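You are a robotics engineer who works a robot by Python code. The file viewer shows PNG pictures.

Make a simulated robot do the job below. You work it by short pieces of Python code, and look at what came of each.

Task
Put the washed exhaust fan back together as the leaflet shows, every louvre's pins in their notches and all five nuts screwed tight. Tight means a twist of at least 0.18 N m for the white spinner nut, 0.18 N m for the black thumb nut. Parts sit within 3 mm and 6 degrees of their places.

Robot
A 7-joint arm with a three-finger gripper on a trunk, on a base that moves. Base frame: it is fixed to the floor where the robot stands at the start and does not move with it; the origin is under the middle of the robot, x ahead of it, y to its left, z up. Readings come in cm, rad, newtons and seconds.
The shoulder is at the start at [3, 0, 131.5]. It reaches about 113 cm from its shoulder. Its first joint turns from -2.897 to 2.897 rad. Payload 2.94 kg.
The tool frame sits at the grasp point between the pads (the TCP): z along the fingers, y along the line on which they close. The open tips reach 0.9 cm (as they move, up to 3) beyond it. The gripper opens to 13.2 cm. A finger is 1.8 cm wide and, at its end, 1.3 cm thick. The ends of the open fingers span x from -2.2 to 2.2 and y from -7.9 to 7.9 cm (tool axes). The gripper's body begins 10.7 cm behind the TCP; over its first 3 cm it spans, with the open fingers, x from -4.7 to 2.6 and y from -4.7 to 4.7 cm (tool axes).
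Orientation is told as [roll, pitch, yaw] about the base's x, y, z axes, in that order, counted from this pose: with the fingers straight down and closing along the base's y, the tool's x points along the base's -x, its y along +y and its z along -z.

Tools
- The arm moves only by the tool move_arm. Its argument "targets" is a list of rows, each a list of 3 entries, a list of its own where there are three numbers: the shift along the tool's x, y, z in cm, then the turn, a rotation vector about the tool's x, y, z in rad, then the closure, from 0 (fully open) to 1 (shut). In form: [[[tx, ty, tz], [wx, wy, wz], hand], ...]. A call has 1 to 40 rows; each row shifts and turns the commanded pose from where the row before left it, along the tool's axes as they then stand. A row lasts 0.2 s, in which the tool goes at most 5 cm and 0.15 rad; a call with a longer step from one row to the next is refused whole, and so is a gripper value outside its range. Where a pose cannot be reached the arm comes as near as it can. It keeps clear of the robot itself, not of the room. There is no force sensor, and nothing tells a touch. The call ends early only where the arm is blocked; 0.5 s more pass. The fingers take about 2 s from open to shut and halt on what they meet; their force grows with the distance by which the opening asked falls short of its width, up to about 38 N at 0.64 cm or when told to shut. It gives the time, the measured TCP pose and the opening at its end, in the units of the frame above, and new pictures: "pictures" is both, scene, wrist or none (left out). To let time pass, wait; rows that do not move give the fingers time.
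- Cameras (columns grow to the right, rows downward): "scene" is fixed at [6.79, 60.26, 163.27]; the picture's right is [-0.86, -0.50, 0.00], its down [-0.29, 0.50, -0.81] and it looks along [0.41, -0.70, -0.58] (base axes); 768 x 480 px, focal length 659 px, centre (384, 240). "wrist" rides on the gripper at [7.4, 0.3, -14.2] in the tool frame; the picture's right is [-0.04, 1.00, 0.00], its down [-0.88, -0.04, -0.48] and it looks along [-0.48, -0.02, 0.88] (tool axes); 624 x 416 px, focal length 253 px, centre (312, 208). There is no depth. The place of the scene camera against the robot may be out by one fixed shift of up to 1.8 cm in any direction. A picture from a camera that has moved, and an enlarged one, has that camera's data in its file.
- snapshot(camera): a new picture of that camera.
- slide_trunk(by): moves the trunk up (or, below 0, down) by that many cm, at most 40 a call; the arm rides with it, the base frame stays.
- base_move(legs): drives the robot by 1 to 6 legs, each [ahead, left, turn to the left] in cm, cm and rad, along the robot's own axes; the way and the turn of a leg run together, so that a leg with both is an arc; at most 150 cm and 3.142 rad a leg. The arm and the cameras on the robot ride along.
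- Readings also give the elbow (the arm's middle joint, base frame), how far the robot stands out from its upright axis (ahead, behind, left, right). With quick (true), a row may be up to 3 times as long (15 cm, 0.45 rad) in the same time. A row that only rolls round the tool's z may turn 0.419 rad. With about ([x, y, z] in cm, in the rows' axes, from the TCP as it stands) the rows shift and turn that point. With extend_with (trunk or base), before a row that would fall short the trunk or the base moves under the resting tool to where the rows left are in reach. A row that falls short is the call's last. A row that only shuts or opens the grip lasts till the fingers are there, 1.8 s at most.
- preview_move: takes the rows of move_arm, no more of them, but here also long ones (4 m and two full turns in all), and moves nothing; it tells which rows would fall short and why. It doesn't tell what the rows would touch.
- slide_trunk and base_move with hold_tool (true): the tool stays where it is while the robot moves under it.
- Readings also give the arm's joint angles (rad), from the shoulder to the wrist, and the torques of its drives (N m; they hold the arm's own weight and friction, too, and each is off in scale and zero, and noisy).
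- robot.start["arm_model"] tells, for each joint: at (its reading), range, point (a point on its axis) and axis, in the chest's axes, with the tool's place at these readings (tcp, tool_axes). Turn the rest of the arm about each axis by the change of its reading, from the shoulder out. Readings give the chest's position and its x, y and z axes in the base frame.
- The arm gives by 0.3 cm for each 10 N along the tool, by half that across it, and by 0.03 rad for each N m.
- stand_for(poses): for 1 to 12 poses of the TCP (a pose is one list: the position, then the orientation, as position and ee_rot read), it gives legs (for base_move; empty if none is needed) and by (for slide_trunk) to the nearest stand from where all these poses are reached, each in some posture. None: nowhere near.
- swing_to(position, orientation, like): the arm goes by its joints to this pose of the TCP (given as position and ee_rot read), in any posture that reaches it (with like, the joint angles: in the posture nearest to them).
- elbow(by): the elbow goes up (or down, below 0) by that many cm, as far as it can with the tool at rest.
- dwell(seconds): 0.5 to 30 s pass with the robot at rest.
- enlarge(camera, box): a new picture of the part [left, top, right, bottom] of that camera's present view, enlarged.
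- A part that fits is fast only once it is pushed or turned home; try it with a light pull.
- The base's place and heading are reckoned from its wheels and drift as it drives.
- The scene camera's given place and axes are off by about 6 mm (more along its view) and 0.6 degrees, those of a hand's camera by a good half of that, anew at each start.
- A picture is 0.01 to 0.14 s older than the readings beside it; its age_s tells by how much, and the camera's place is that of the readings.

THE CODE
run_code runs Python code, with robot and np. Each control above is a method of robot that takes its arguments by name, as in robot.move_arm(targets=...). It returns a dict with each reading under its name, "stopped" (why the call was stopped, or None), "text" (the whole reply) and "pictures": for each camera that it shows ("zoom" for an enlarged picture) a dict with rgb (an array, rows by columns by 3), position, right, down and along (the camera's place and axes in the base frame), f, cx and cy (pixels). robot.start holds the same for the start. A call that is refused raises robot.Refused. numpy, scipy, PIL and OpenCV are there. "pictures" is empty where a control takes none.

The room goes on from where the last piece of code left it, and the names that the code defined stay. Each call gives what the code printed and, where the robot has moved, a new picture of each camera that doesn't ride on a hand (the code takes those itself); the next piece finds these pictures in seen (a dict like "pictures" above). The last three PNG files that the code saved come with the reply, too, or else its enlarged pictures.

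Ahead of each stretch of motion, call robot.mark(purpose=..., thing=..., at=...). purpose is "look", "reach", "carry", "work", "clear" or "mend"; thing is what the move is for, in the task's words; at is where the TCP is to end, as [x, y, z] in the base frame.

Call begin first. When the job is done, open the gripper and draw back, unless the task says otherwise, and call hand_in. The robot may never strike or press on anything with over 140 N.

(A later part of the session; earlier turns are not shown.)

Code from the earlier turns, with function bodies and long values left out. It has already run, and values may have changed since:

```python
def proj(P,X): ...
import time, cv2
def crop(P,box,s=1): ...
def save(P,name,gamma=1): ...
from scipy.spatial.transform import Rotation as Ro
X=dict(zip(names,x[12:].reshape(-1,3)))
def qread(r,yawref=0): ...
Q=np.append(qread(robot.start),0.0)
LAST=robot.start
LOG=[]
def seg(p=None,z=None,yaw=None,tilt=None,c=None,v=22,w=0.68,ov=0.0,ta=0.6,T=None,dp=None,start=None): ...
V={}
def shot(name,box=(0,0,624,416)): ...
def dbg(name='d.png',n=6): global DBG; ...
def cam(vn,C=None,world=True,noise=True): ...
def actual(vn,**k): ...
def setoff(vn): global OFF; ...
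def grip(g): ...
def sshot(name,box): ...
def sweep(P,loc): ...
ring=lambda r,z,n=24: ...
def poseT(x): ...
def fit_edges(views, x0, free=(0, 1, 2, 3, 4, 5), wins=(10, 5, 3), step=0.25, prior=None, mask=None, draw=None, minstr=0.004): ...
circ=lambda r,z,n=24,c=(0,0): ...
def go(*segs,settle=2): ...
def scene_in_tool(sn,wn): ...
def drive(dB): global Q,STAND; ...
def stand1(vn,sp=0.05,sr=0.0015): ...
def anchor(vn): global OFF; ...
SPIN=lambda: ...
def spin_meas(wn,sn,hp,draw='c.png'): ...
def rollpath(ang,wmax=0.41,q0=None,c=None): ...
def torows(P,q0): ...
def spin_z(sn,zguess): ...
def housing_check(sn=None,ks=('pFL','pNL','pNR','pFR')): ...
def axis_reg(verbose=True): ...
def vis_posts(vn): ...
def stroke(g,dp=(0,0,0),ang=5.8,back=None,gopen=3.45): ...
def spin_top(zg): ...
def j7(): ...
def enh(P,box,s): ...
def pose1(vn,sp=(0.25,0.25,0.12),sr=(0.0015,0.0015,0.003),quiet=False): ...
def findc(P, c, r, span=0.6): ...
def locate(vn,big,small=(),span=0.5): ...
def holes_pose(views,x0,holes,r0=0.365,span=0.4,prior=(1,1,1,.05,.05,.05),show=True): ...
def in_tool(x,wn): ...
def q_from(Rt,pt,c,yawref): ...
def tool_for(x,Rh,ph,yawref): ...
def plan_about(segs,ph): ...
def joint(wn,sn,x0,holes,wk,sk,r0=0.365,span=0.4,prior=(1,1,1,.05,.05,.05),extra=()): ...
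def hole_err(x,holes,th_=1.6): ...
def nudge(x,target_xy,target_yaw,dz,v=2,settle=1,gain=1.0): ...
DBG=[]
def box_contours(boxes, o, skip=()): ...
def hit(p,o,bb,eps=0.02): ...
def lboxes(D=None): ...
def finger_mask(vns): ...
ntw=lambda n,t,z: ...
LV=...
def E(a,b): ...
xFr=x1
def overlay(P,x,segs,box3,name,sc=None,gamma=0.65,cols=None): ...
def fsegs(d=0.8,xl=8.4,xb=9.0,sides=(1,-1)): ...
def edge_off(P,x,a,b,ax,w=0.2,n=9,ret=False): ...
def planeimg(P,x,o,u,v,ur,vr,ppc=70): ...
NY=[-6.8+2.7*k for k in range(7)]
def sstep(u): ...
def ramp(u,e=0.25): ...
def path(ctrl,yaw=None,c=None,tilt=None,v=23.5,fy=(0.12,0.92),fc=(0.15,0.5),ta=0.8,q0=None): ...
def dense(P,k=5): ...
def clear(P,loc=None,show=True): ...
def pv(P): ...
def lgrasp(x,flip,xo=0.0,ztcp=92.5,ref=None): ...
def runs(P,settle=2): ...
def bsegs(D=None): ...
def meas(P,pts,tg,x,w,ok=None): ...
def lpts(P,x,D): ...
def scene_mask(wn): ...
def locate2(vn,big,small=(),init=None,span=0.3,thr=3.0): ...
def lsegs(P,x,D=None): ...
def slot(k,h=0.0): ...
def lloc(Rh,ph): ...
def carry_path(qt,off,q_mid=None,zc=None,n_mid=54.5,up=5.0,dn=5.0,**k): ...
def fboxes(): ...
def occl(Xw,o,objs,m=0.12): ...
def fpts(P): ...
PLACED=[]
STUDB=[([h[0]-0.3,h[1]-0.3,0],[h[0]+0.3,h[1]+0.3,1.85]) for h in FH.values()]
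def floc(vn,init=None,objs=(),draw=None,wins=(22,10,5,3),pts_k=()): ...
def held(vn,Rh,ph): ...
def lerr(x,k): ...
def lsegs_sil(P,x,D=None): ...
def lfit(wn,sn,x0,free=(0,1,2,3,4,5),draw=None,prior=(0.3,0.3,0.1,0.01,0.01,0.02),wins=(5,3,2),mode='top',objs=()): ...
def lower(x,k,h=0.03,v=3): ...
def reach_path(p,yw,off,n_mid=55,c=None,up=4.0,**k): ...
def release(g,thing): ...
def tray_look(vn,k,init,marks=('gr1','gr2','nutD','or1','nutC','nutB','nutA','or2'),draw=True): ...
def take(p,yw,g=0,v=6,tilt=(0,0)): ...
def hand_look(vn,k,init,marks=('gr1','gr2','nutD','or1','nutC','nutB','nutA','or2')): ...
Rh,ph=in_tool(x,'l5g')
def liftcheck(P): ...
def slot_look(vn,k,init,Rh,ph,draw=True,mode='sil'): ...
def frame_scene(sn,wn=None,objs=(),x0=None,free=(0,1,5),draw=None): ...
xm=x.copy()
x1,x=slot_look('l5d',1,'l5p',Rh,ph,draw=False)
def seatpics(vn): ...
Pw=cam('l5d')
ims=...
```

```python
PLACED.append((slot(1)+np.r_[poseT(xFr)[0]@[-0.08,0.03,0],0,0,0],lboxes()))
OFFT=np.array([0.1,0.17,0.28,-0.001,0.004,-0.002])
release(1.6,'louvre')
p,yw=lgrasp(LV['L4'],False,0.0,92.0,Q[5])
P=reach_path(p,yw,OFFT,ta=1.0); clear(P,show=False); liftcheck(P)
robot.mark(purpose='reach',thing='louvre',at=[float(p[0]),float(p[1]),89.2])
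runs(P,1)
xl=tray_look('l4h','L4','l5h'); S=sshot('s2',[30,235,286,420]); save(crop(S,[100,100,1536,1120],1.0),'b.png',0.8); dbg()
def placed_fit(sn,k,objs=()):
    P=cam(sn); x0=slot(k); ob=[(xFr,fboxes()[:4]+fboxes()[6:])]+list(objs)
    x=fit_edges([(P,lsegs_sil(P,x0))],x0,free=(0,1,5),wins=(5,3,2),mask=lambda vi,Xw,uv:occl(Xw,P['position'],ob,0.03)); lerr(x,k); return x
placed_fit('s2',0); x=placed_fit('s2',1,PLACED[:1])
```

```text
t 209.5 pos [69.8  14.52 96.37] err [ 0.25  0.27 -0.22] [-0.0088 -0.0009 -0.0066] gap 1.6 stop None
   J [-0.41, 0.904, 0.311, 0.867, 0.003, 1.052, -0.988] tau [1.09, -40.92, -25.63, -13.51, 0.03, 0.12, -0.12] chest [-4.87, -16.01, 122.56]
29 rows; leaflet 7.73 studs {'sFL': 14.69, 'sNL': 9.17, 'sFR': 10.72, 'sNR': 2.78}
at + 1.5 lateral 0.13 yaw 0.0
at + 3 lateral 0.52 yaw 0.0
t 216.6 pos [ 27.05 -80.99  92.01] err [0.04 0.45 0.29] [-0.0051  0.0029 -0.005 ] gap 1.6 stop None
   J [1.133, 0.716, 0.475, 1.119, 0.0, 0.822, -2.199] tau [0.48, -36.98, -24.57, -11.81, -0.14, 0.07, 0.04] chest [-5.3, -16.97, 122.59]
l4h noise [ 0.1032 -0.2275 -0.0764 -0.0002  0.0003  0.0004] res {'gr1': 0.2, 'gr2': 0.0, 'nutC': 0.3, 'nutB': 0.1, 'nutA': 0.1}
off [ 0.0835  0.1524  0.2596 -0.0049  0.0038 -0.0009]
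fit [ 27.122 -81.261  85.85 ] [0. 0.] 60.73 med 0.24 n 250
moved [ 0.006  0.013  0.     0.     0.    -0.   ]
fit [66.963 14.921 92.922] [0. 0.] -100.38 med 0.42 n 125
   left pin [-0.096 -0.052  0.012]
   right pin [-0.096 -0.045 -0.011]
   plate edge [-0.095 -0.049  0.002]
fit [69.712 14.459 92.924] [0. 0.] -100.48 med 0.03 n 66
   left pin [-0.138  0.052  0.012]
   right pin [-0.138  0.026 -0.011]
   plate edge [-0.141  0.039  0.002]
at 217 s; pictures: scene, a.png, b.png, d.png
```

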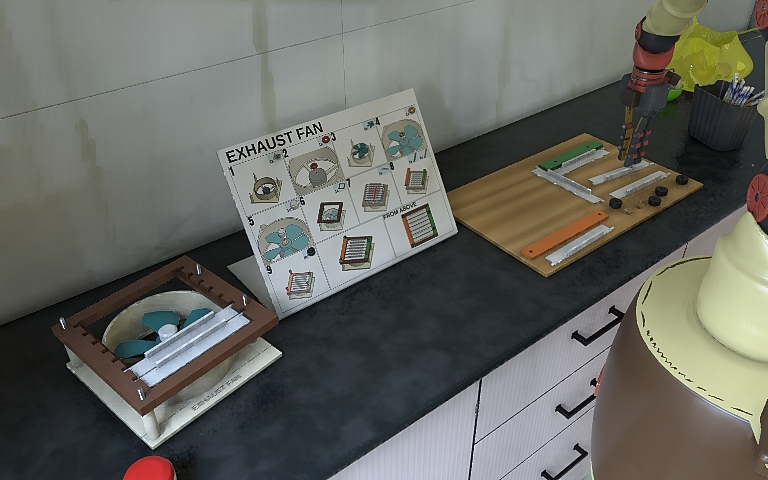

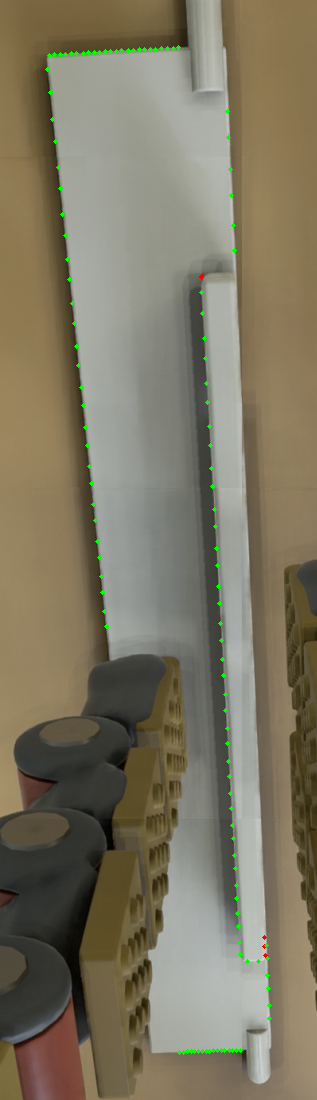

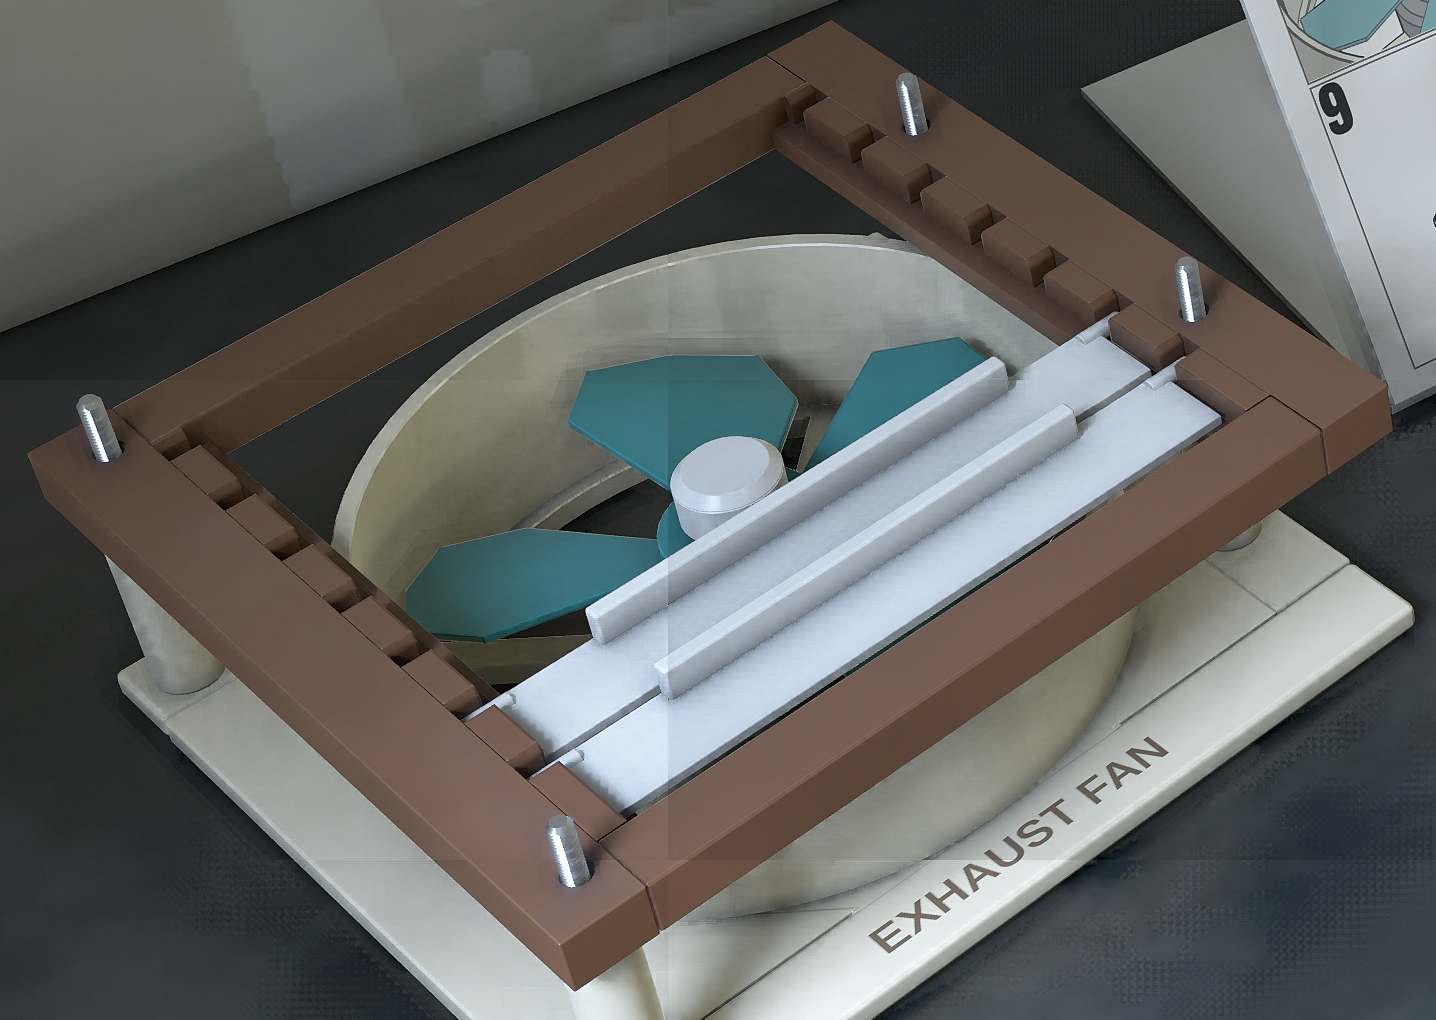

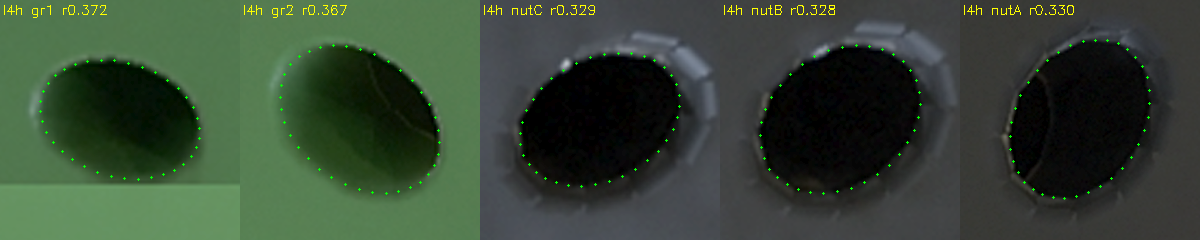

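```python
LV['L4']=xl; setoff('l4h')
p,yw=lgrasp(LV['L4'],False,0.0,89.26,Q[5]); take(p,yw)
def hand_look(vn,k,init,marks=('gr1','gr2','nutD','or1','nutC','nutB','nutA','or2')):
    W=shot(vn); sshot('s_'+vn,[440,120,696,280]); Pc=cam(vn); fm=finger_mask([vn])
    mk=[m for m in marks if fm(0,X[m][None],proj(Pc,X[m][None]))[0] and (X[m]-Pc['position'])[2]/np.linalg.norm(X[m]-Pc['position'])<-0.45]
    DBG.clear(); locate2(vn,mk,init=init,span=0.35)
    x=lfit(vn,None,LV[k],free=(0,1,5),wins=(12,6,3)); x2=lfit(vn,'s_'+vn,x,wins=(4,2.5),draw=['a.png','b.png']); Rh,ph=in_tool(x,vn); print('in hand',ph.round(3),Rh.round(4).tolist(),'tcp',actual(vn).round(3)); return Rh,ph
Rh,ph=hand_look('l4g','L4','l4h')
OFFH=np.array([0.16,0.15,-0.2,-0.008,0.007,-0.003])
def slot_aim(k,h,bias=0.05):
    s=slot(k,h); s[:3]+=poseT(xFr)[0]@[bias,-0.03,0]; return s
qt=tool_for(slot_aim(2,1.85),Rh,ph,np.radians(-100)); print(qt.round(3)); OFF=OFFH.copy()
P=carry_path(qt,OFFH,ta=1.2,n_mid=54,fy=(0.13,0.84)); clear(P,lloc(Rh,ph)); liftcheck(P); pv(P)
```

```text
OFF [ 0.0835  0.1524  0.2596 -0.0049  0.0038 -0.0009]
corr [ 0.02  0.03 -2.72] -0.0011
t 219.2 pos [ 27.01 -81.01  89.29] err [-0.02  0.4   0.29] [-0.0057  0.0065 -0.0029] gap 0.49 stop None
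   J [1.133, 0.759, 0.48, 1.096, -0.002, 0.799, -2.197] tau [1.18, -36.64, -23.98, -11.88, 0.02, 0.16, -0.05] chest [-5.29, -16.98, 122.58]
l4g noise [ 0.1091 -0.1403  0.0159 -0.0006 -0.0009  0.0015] res {'gr1': 0.2, 'gr2': 0.1, 'nutC': 0.2, 'nutB': 0.3, 'nutA': 0.1}
off [ 0.138   0.0725  0.3035 -0.0045  0.0076  0.0006]
fit [ 27.221 -81.316  85.85 ] [0. 0.] 60.81 med 0.1 n 95
fit [ 27.219 -81.317  85.846] [ 0.0005 -0.0011] 60.84 med 0.24 n 201
in hand [-0.049 -0.049  3.454] [[-1.0, -0.0002, 0.0015], [-0.0002, 1.0, 0.0035], [-0.0015, 0.0035, -1.0]] tcp [ 27.168 -81.336  89.304   0.      0.004   1.062]
[72.31  13.836 98.23   0.001 -0.004 -1.752  1.   ]
32 rows; leaflet 4.69 studs {'sFL': 11.48, 'sNL': 6.82, 'sFR': 7.02, 'sNR': 2.53}
[[54.4, -66.3, 89.1, 60.8], [54.4, -66.2, 91.2, 60.8], [54.4, -62.3, 95.2, 60.4], [54.3, -53.8, 96.9, 51.2], [54.2, -45.0, 98.0, 34.6], [54.1, -36.2, 99.1, 18.0], [54.1, -27.4, 100.0, 1.3], [54.0, -18.5, 100.7, -15.4], [54.0, -9.6, 101.1, -32.1], [54.2, -0.8, 101.5, -48.7], [54.6, 8.1, 101.8, -65.4], [55.5, 16.9, 102.1, -82.1], [57.3, 25.6, 102.5, -96.8], [60.2, 33.7, 102.7, -100.2], [62.4, 38.5, 100.6, -100.2], [62.4, 38.6, 98.5, -100.2]]
at + 1.5 lateral 0.04 yaw 0.0
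at + 3 lateral 0.43 yaw 0.0
every row is in reach
at 219 s; pictures: scene, a.png, b.png
```

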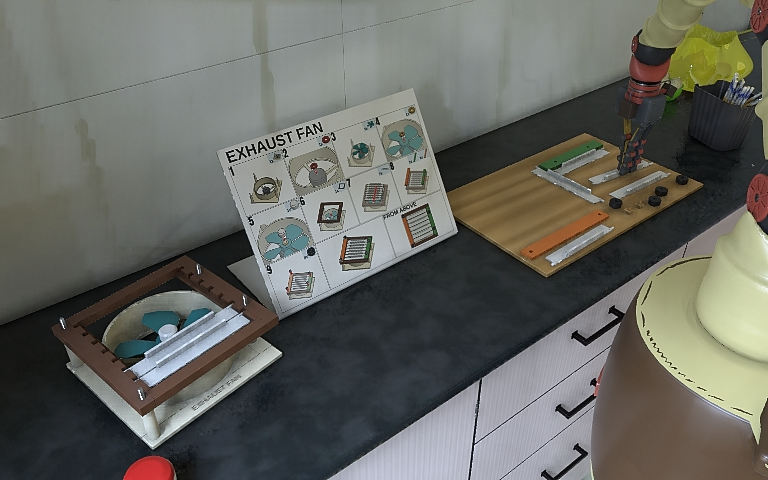

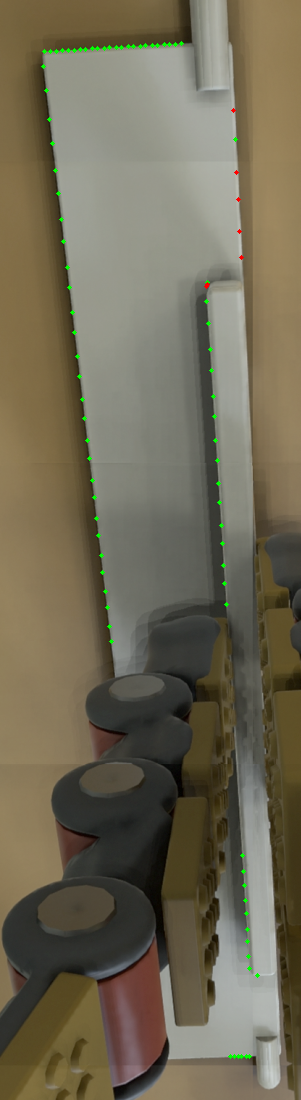

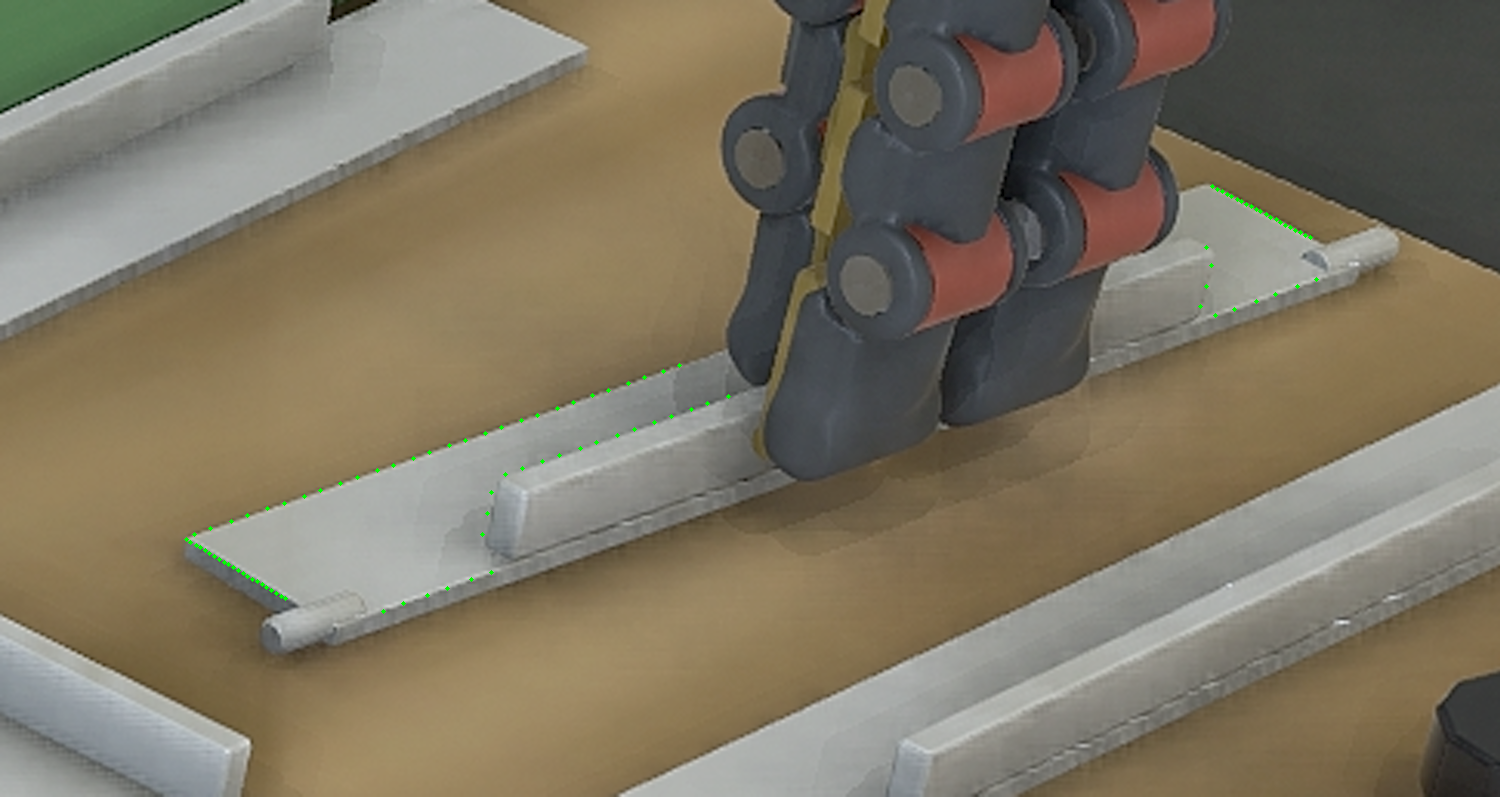

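```python
fpts_old=fpts
def fpts(P):
    pts,tg=fpts_old(P); R,t=poseT(xFr); o=R.T@(P['position']-t); s_=np.sign(o[0])
    if abs(o[0])<3.5: return pts,tg
    keep=~(np.abs(pts[:,0]-8.4*s_)<1e-6)&~((np.abs(np.abs(pts[:,1])-10)<1e-6)&(np.abs(pts[:,1]-o[1])<7))&~(np.abs(pts[:,0]+9*s_)<1e-6); pts=list(pts[keep]); tg=list(tg[keep]); S=[]
    S.append(([8.4*s_,-9.6,-0.8],[8.4*s_,9.6,-0.8],0.2))
    for y0,y1 in zip([-10.3]+NY[:-1],NY): S.append(([9.*s_,y0+0.5,-0.8],[9.*s_,y1-0.5,-0.8],0.15))
    for y in NY:
        for d in(-0.28,0.28):
            if (o[1]-y-d)*d<0 and abs(o[1]-y)<9: S.append(([9.1*s_,y+d,-0.8],[9.7*s_,y+d,-0.8],0.08))
    for a,b,st in S:
        a=np.array(a);b=np.array(b); L=np.linalg.norm(b-a); n=max(2,int(L/st))
        for u in (np.arange(n)+.5)/n: pts.append(a+u*(b-a)); tg.append((b-a)/L)
    return np.array(pts),np.array(tg)
def local(vn,k,name='c.png',z=-0.8,x=None,span=5):
    Pw=cam(vn); R,t=poseT(xFr); s_=np.sign((R.T@(Pw['position']-t))[0]); y0=NY[k]-span; ims=[]
    for zz in ([z] if x is None else [z,x[2]-xFr[2]+0.26]):
        im=planeimg(Pw,xFr,[9.0*s_,0,zz],[0,1,0],[s_,0,0],(y0,y0+2*span),(-0.9,1.0),140); im=(255*(im/255.)**0.65).astype(np.uint8).copy()
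        for y in NY:
            for d in (-0.28,0.28):
                u=int((y+d-y0)*140); cv2.line(im,(u,0),(u,14),(0,255,0),1)
                for v_ in range(126,240,12): cv2.circle(im,(u,v_),1,(0,255,0),-1)
        for u in range(0,im.shape[1],12): cv2.circle(im,(u,126),1,(0,255,0),-1)
        ims+=[im,np.zeros((6,im.shape[1],3),np.uint8)]
    save(np.vstack(ims),name)
floc('l5d',init='l5p',objs=[]); local('l5d',1,'c.png')
robot.mark(purpose='carry',thing='louvre',at=[float(qt[0]),float(qt[1]),float(qt[2]-1.85)])
runs(P)
W=shot('l4p'); save(crop(W,[0,0,3744,2496],0.4),'a.png',0.8); S=sshot('s_l4p',[30,235,286,420]); save(crop(S,[100,100,1536,1120],1.0),'b.png',0.8)
```

```text
l5d view [ 0.1047 -0.0701 -0.0464 -0.0004  0.0015 -0.0005] med 0.18 n 364 off [ 0.19    0.1812 -0.1874 -0.0112  0.0072 -0.0045]
t 226.9 pos [72.52 13.99 98.34] err [ 0.37  0.3  -0.09] [-0.007   0.0043 -0.0028] gap 0.49 stop None
   J [-0.391, 0.962, 0.257, 0.785, 0.0, 1.124, 2.136] tau [1.52, -41.18, -25.75, -13.56, -0.08, 0.1, 0.01] chest [-4.78, -16.01, 122.64]
at 227 s; pictures: scene, c.png, a.png, b.png
```

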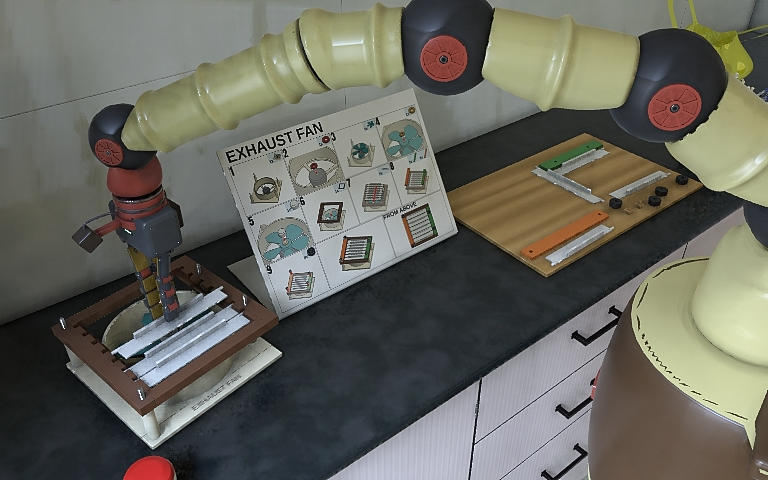

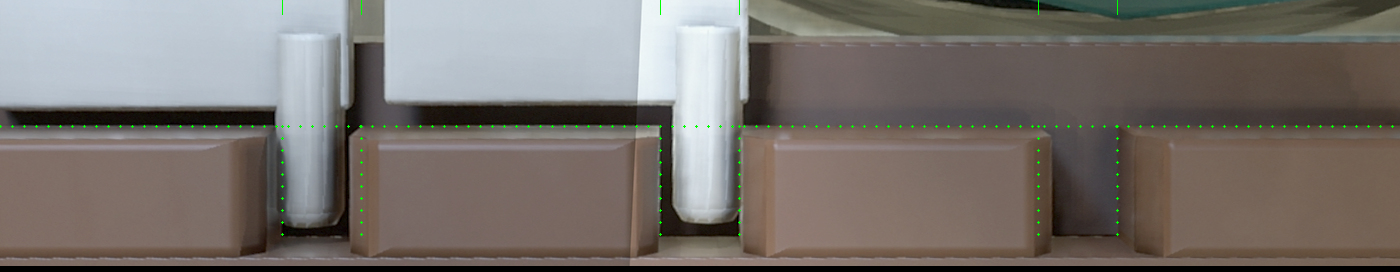

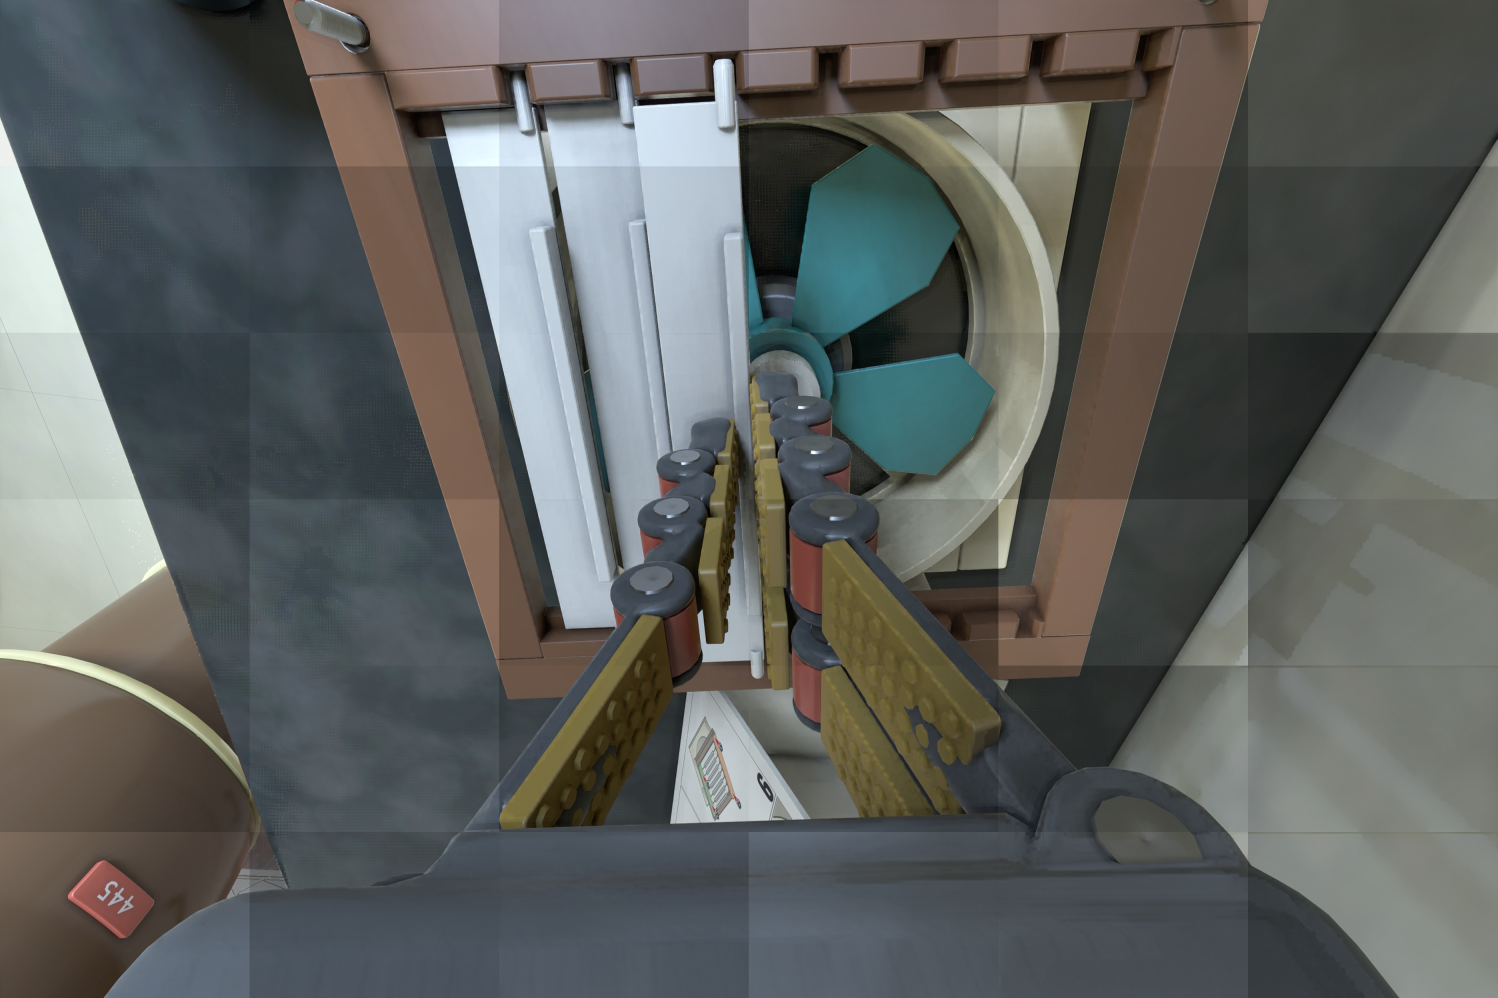

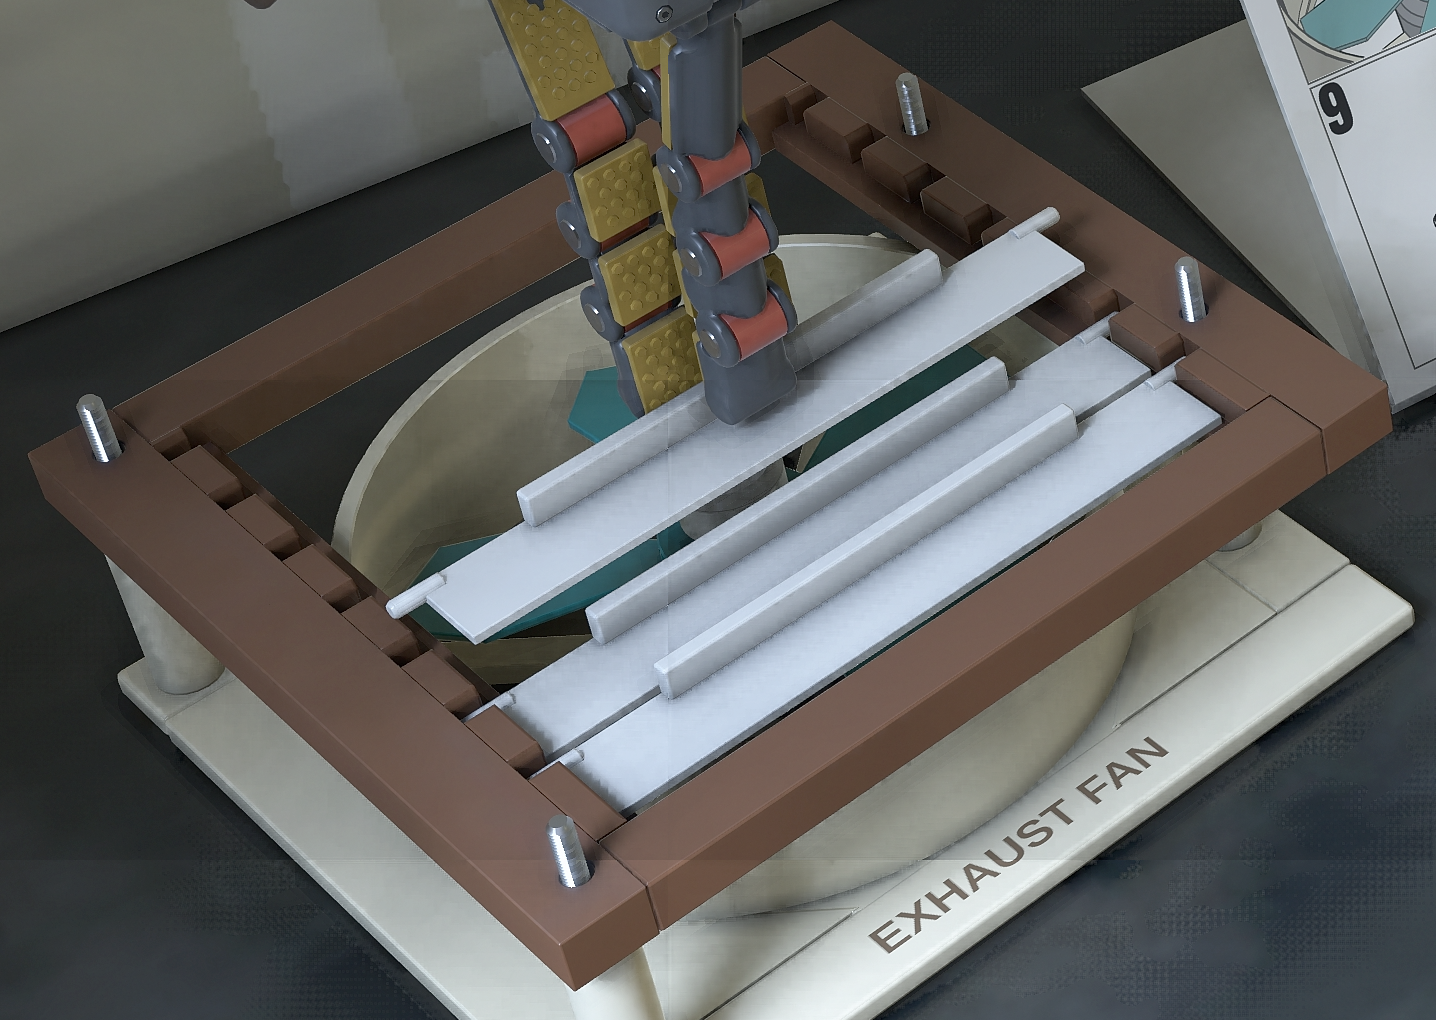

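```python
def slot_fit(vn,k,init,Rh,ph,draw=True,mode='sil'):
    floc(vn,init=init,objs=[(lambda:held(vn,Rh,ph),lboxes())],draw='a.png' if draw else None,wins=(22,12,7,4,3))
    x0=held(vn,Rh,ph); x1=lfit(vn,None,x0,free=(0,1,5),wins=(6,3,2)); lerr(x1,k)
    x=lfit(vn,'s_'+vn,x1,mode=mode,wins=(3,2),objs=[(xFr,fboxes()[:4]+fboxes()[6:])]+PLACED,draw=[None,'b.png'] if draw else None); lerr(x,k); print('in hand',in_tool(x,vn)[1].round(3)); local(vn,k,'c.png',x=x1); return x1,x
x1,x=slot_fit('l4p',2,'l5d',Rh,ph)
```

```text
l4p view [-0.0276 -0.1206 -0.045   0.0001  0.0003 -0.0003] med 0.3 n 364 off [ 0.1652 -0.0488 -0.1434 -0.0083  0.0021 -0.0013]
fit [72.29  13.596 94.833] [-0.0003 -0.0049] -100.32 med 0.25 n 95
   left pin [0.248 0.019 1.923]
   right pin [0.248 0.045 1.889]
   plate edge [0.251 0.032 1.897]
fit [72.291 13.594 94.852] [ 0.001 -0.005] -100.34 med 0.03 n 219
   left pin [0.25  0.023 1.955]
   right pin [0.25  0.045 1.896]
   plate edge [0.252 0.034 1.917]
in hand [-0.054 -0.044  3.435]
at 227 s; pictures: a.png, b.png, c.png
```

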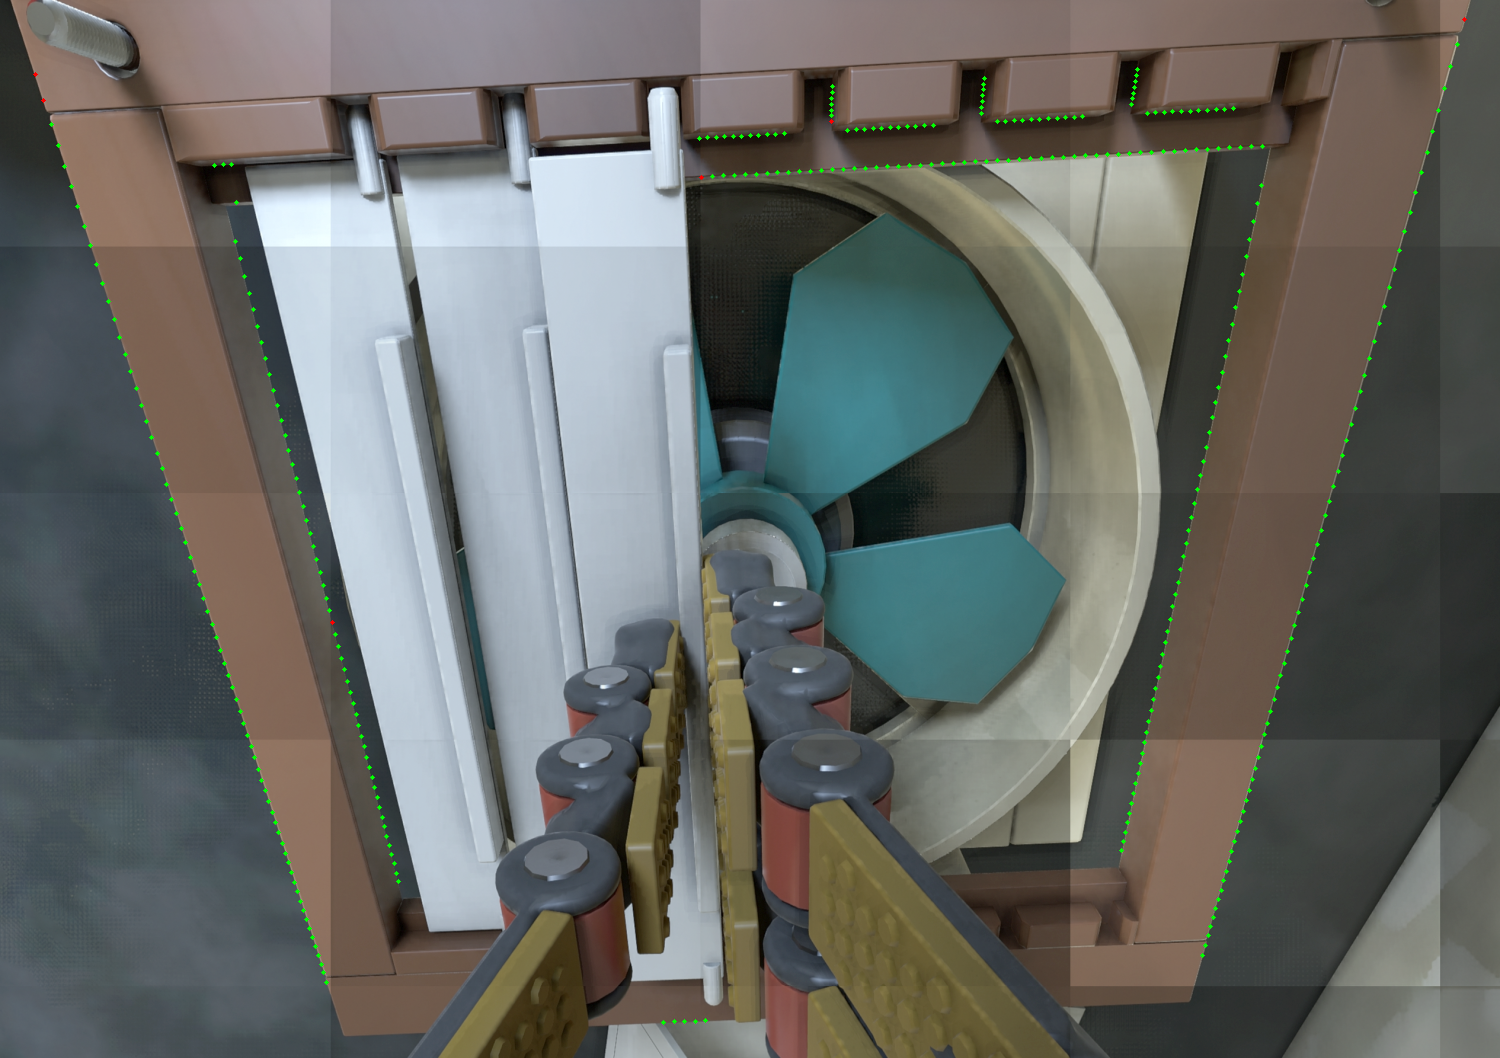

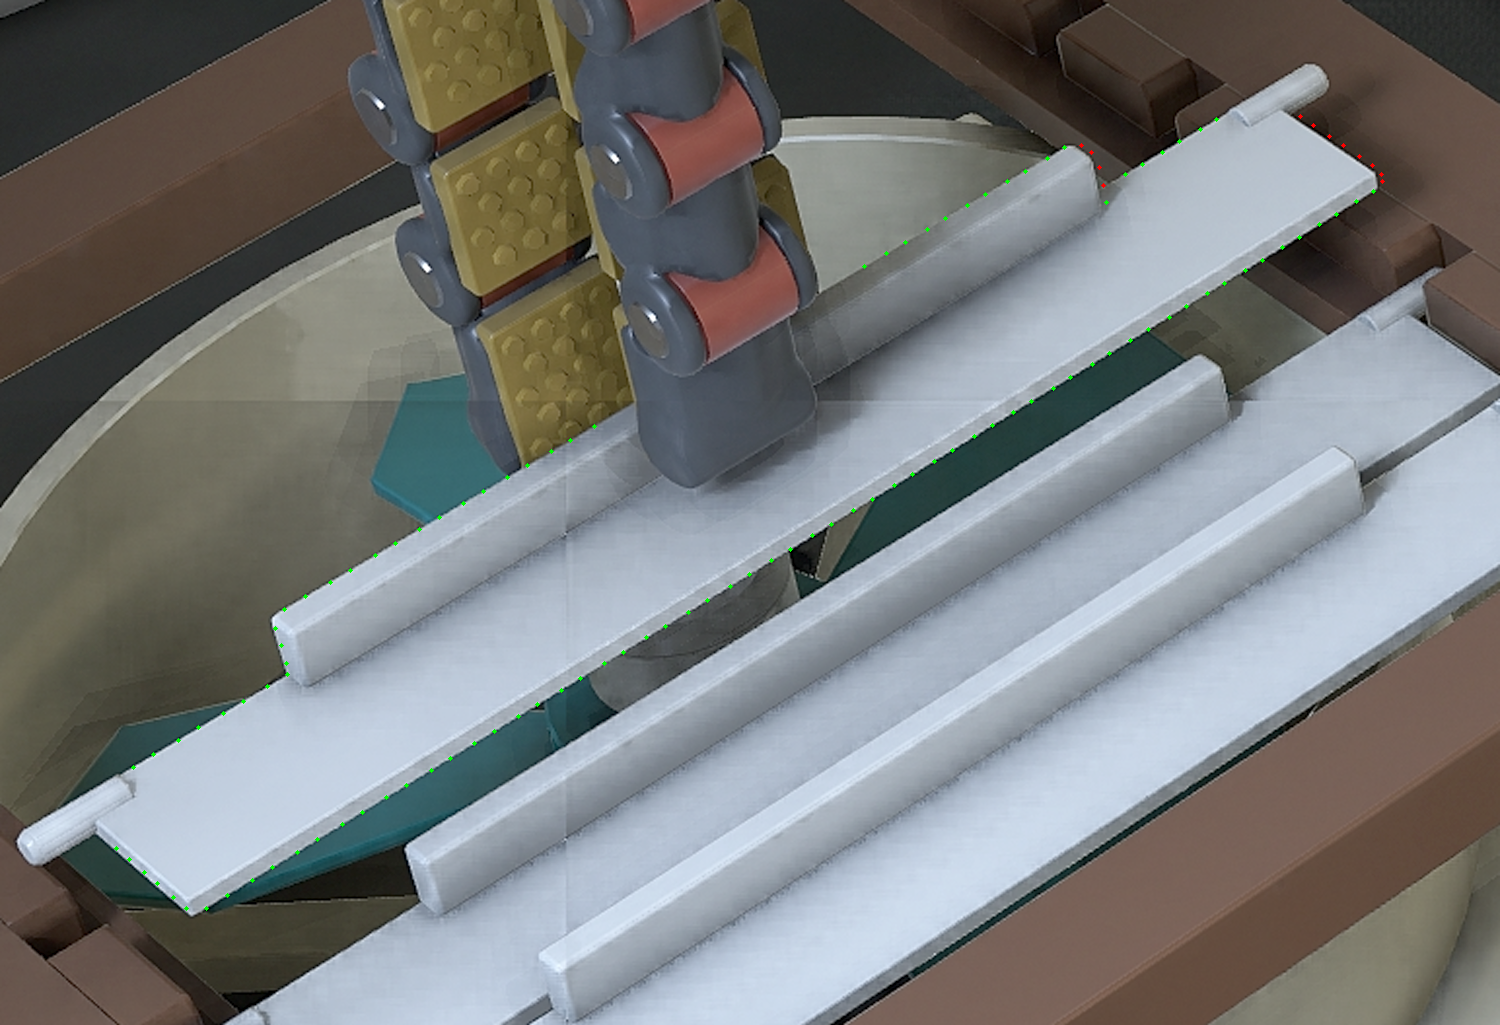

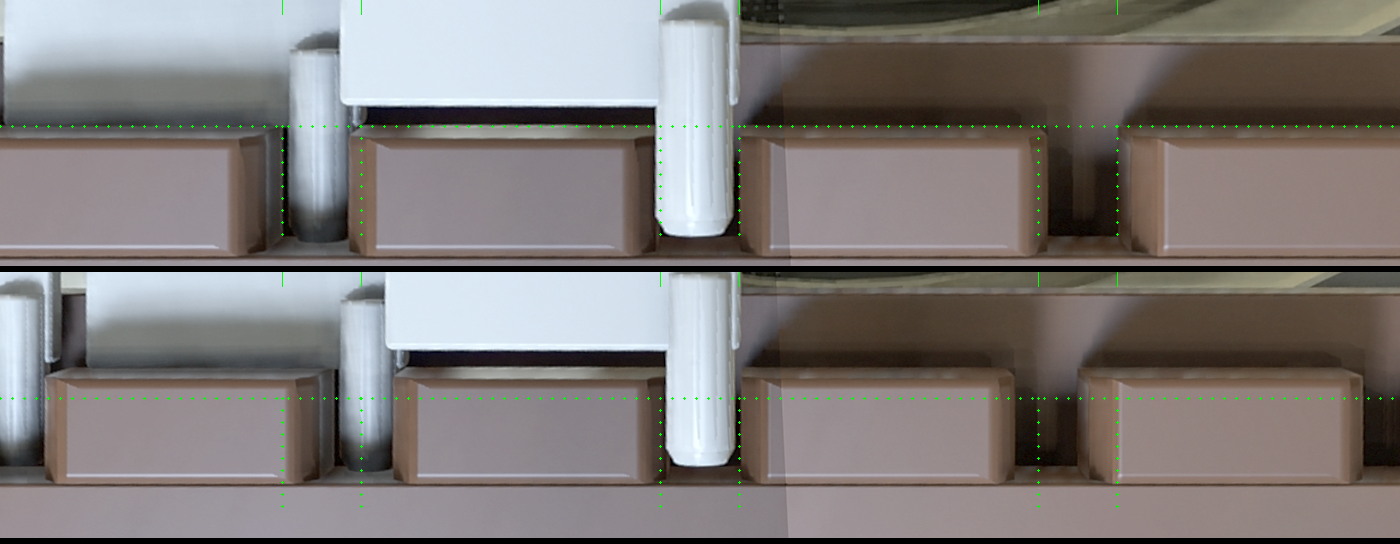

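```python
def lower(x,k,h=0.03,v=3,tx=0.0,ty=0.0,doyaw=True):
    tg=slot(k); tg[:3]+=poseT(xFr)[0]@[tx,ty,0]; dy=(tg[5]-x[5]+np.pi)%(2*np.pi)-np.pi; dy=dy if abs(dy)>0.003 else 0.0; c=np.array(x[:3]); tcp=Q[:3]+OFF[:3]; Rz=Ro.from_rotvec([0,0,dy]).as_matrix()
    dp=Rz@(tcp-c)+c-tcp+tg[:3]-c; dz=dp[2]+h; dp[2]=0; print('corr',dp.round(3),round(dy,4),'dz',round(dz,2)); e0=qread(LAST,Q[5])-Q[:6]
    go(seg(dp=dp,yaw=Q[5]+dy,v=2),seg(dp=[0,0,dz],v=v,start=0.0),settle=0)
    e1=qread(LAST,Q[5])-Q[:6]; print('change of error',(e1-e0).round(3)); return e1-e0
def slot_look(vn,k,init,Rh,ph,draw=False):
    shot(vn); sshot('s_'+vn,[30,235,286,420]); return slot_fit(vn,k,init,Rh,ph,draw=draw)
setoff('l4p'); lower(x,2,h=1.05,tx=0.08,ty=0.0)
x1,x=slot_look('l4q',2,'l4p',Rh,ph)
```

```text
OFF [ 0.1652 -0.0488 -0.1434 -0.0083  0.0021 -0.0013]
corr [-0.001  0.17   0.   ] 0.0 dz -0.88
t 227.8 pos [72.43 14.11 97.29] err [ 0.28  0.25 -0.26] [-0.007   0.0043 -0.0048] gap 0.49 stop None
   J [-0.393, 0.974, 0.258, 0.78, 0.0, 1.117, 2.138] tau [0.39, -41.07, -26.06, -14.02, 0.03, 0.04, -0.01] chest [-4.78, -16.01, 122.64]
change of error [-0.089 -0.05  -0.174 -0.    -0.    -0.002]
l4q view [-0.0645 -0.0338 -0.0057  0.0001  0.0006  0.0003] med 0.27 n 366 off [ 0.1623 -0.0403 -0.1527 -0.0089  0.0031 -0.0016]
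fit [72.283 13.772 93.948] [-0.0009 -0.0039] -100.33 med 0.24 n 95
   left pin [ 0.075 -0.019  1.032]
   right pin [0.075 0.004 1.012]
   plate edge [ 0.077 -0.008  1.015]
fit [72.289 13.769 93.988] [ 0.0007 -0.0065] -100.33 med 0.22 n 180
   left pin [ 0.077 -0.013  1.09 ]
   right pin [0.077 0.01  1.033]
   plate edge [ 0.08  -0.001  1.049]
in hand [-0.055 -0.039  3.414]
at 228 s; pictures: scene, c.png
```

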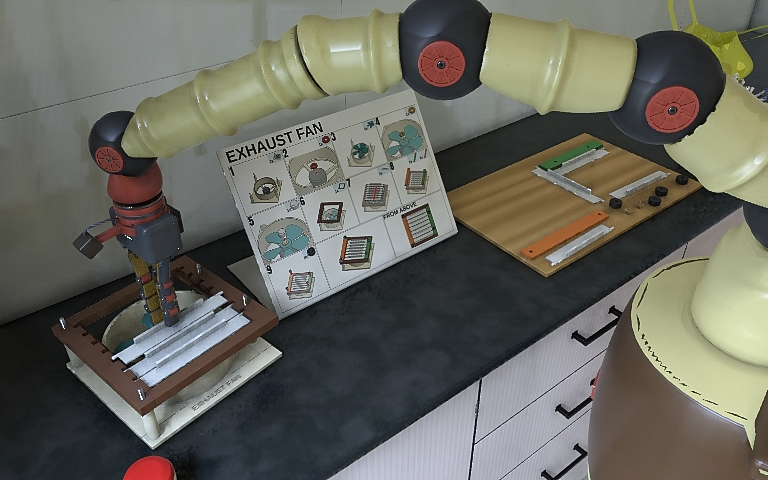

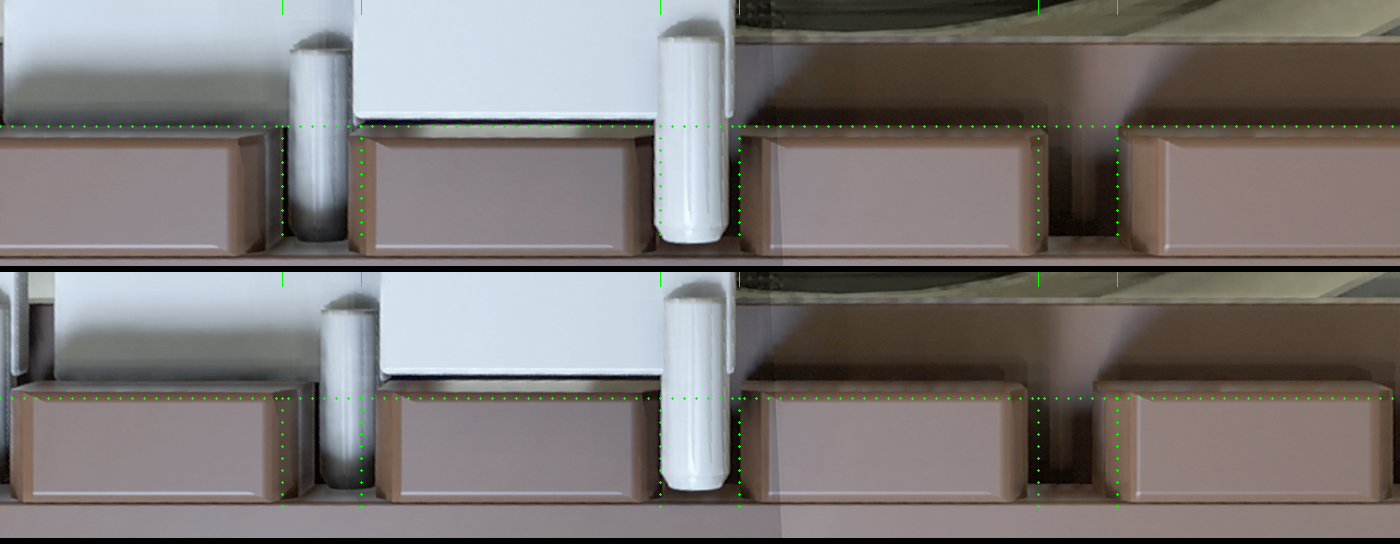

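```python
setoff('l4q'); lower(x1,2,h=0.03,tx=0.0,v=2)
x1,x=slot_look('l4d',2,'l4q',Rh,ph); save(crop(V['s_l4d'],[100,100,1536,1120],1.0),'b.png',0.8)
```

```text
OFF [ 0.1623 -0.0403 -0.1527 -0.0089  0.0031 -0.0016]
corr [0.022 0.071 0.   ] 0.0 dz -0.99
t 229.1 pos [72.56 14.22 96.79] err [0.39 0.29 0.23] [ 0.0078  0.0016 -0.0009] gap 0.49 stop None
   J [-0.389, 0.983, 0.26, 0.775, 0.016, 1.103, 2.126] tau [1.69, -36.86, -22.33, -12.04, -0.53, -0.03, -0.04] chest [-5.01, -15.99, 122.52]
change of error [ 0.108  0.039  0.492  0.015 -0.003  0.004]
l4d view [-0.1011 -0.0226 -0.0477  0.0008 -0.     -0.0001] med 0.49 n 363 off [0.2266 0.0476 0.1977 0.0073 0.0004 0.0002]
fit [72.388 14.03  93.307] [ 0.0153 -0.0066] -100.04 med 0.37 n 89
   left pin [-0.196 -0.011  0.544]
   right pin [-0.2    0.109  0.217]
   plate edge [-0.184  0.049  0.374]
fit [72.334 14.061 93.232] [0.0275 0.0388] -100.06 med 0.42 n 137
   left pin [-0.217 -0.062  0.508]
   right pin [-0.222  0.043  0.104]
   plate edge [-0.205 -0.007  0.405]
in hand [ 0.012 -0.103  3.529]
at 229 s; pictures: scene, c.png, b.png
```

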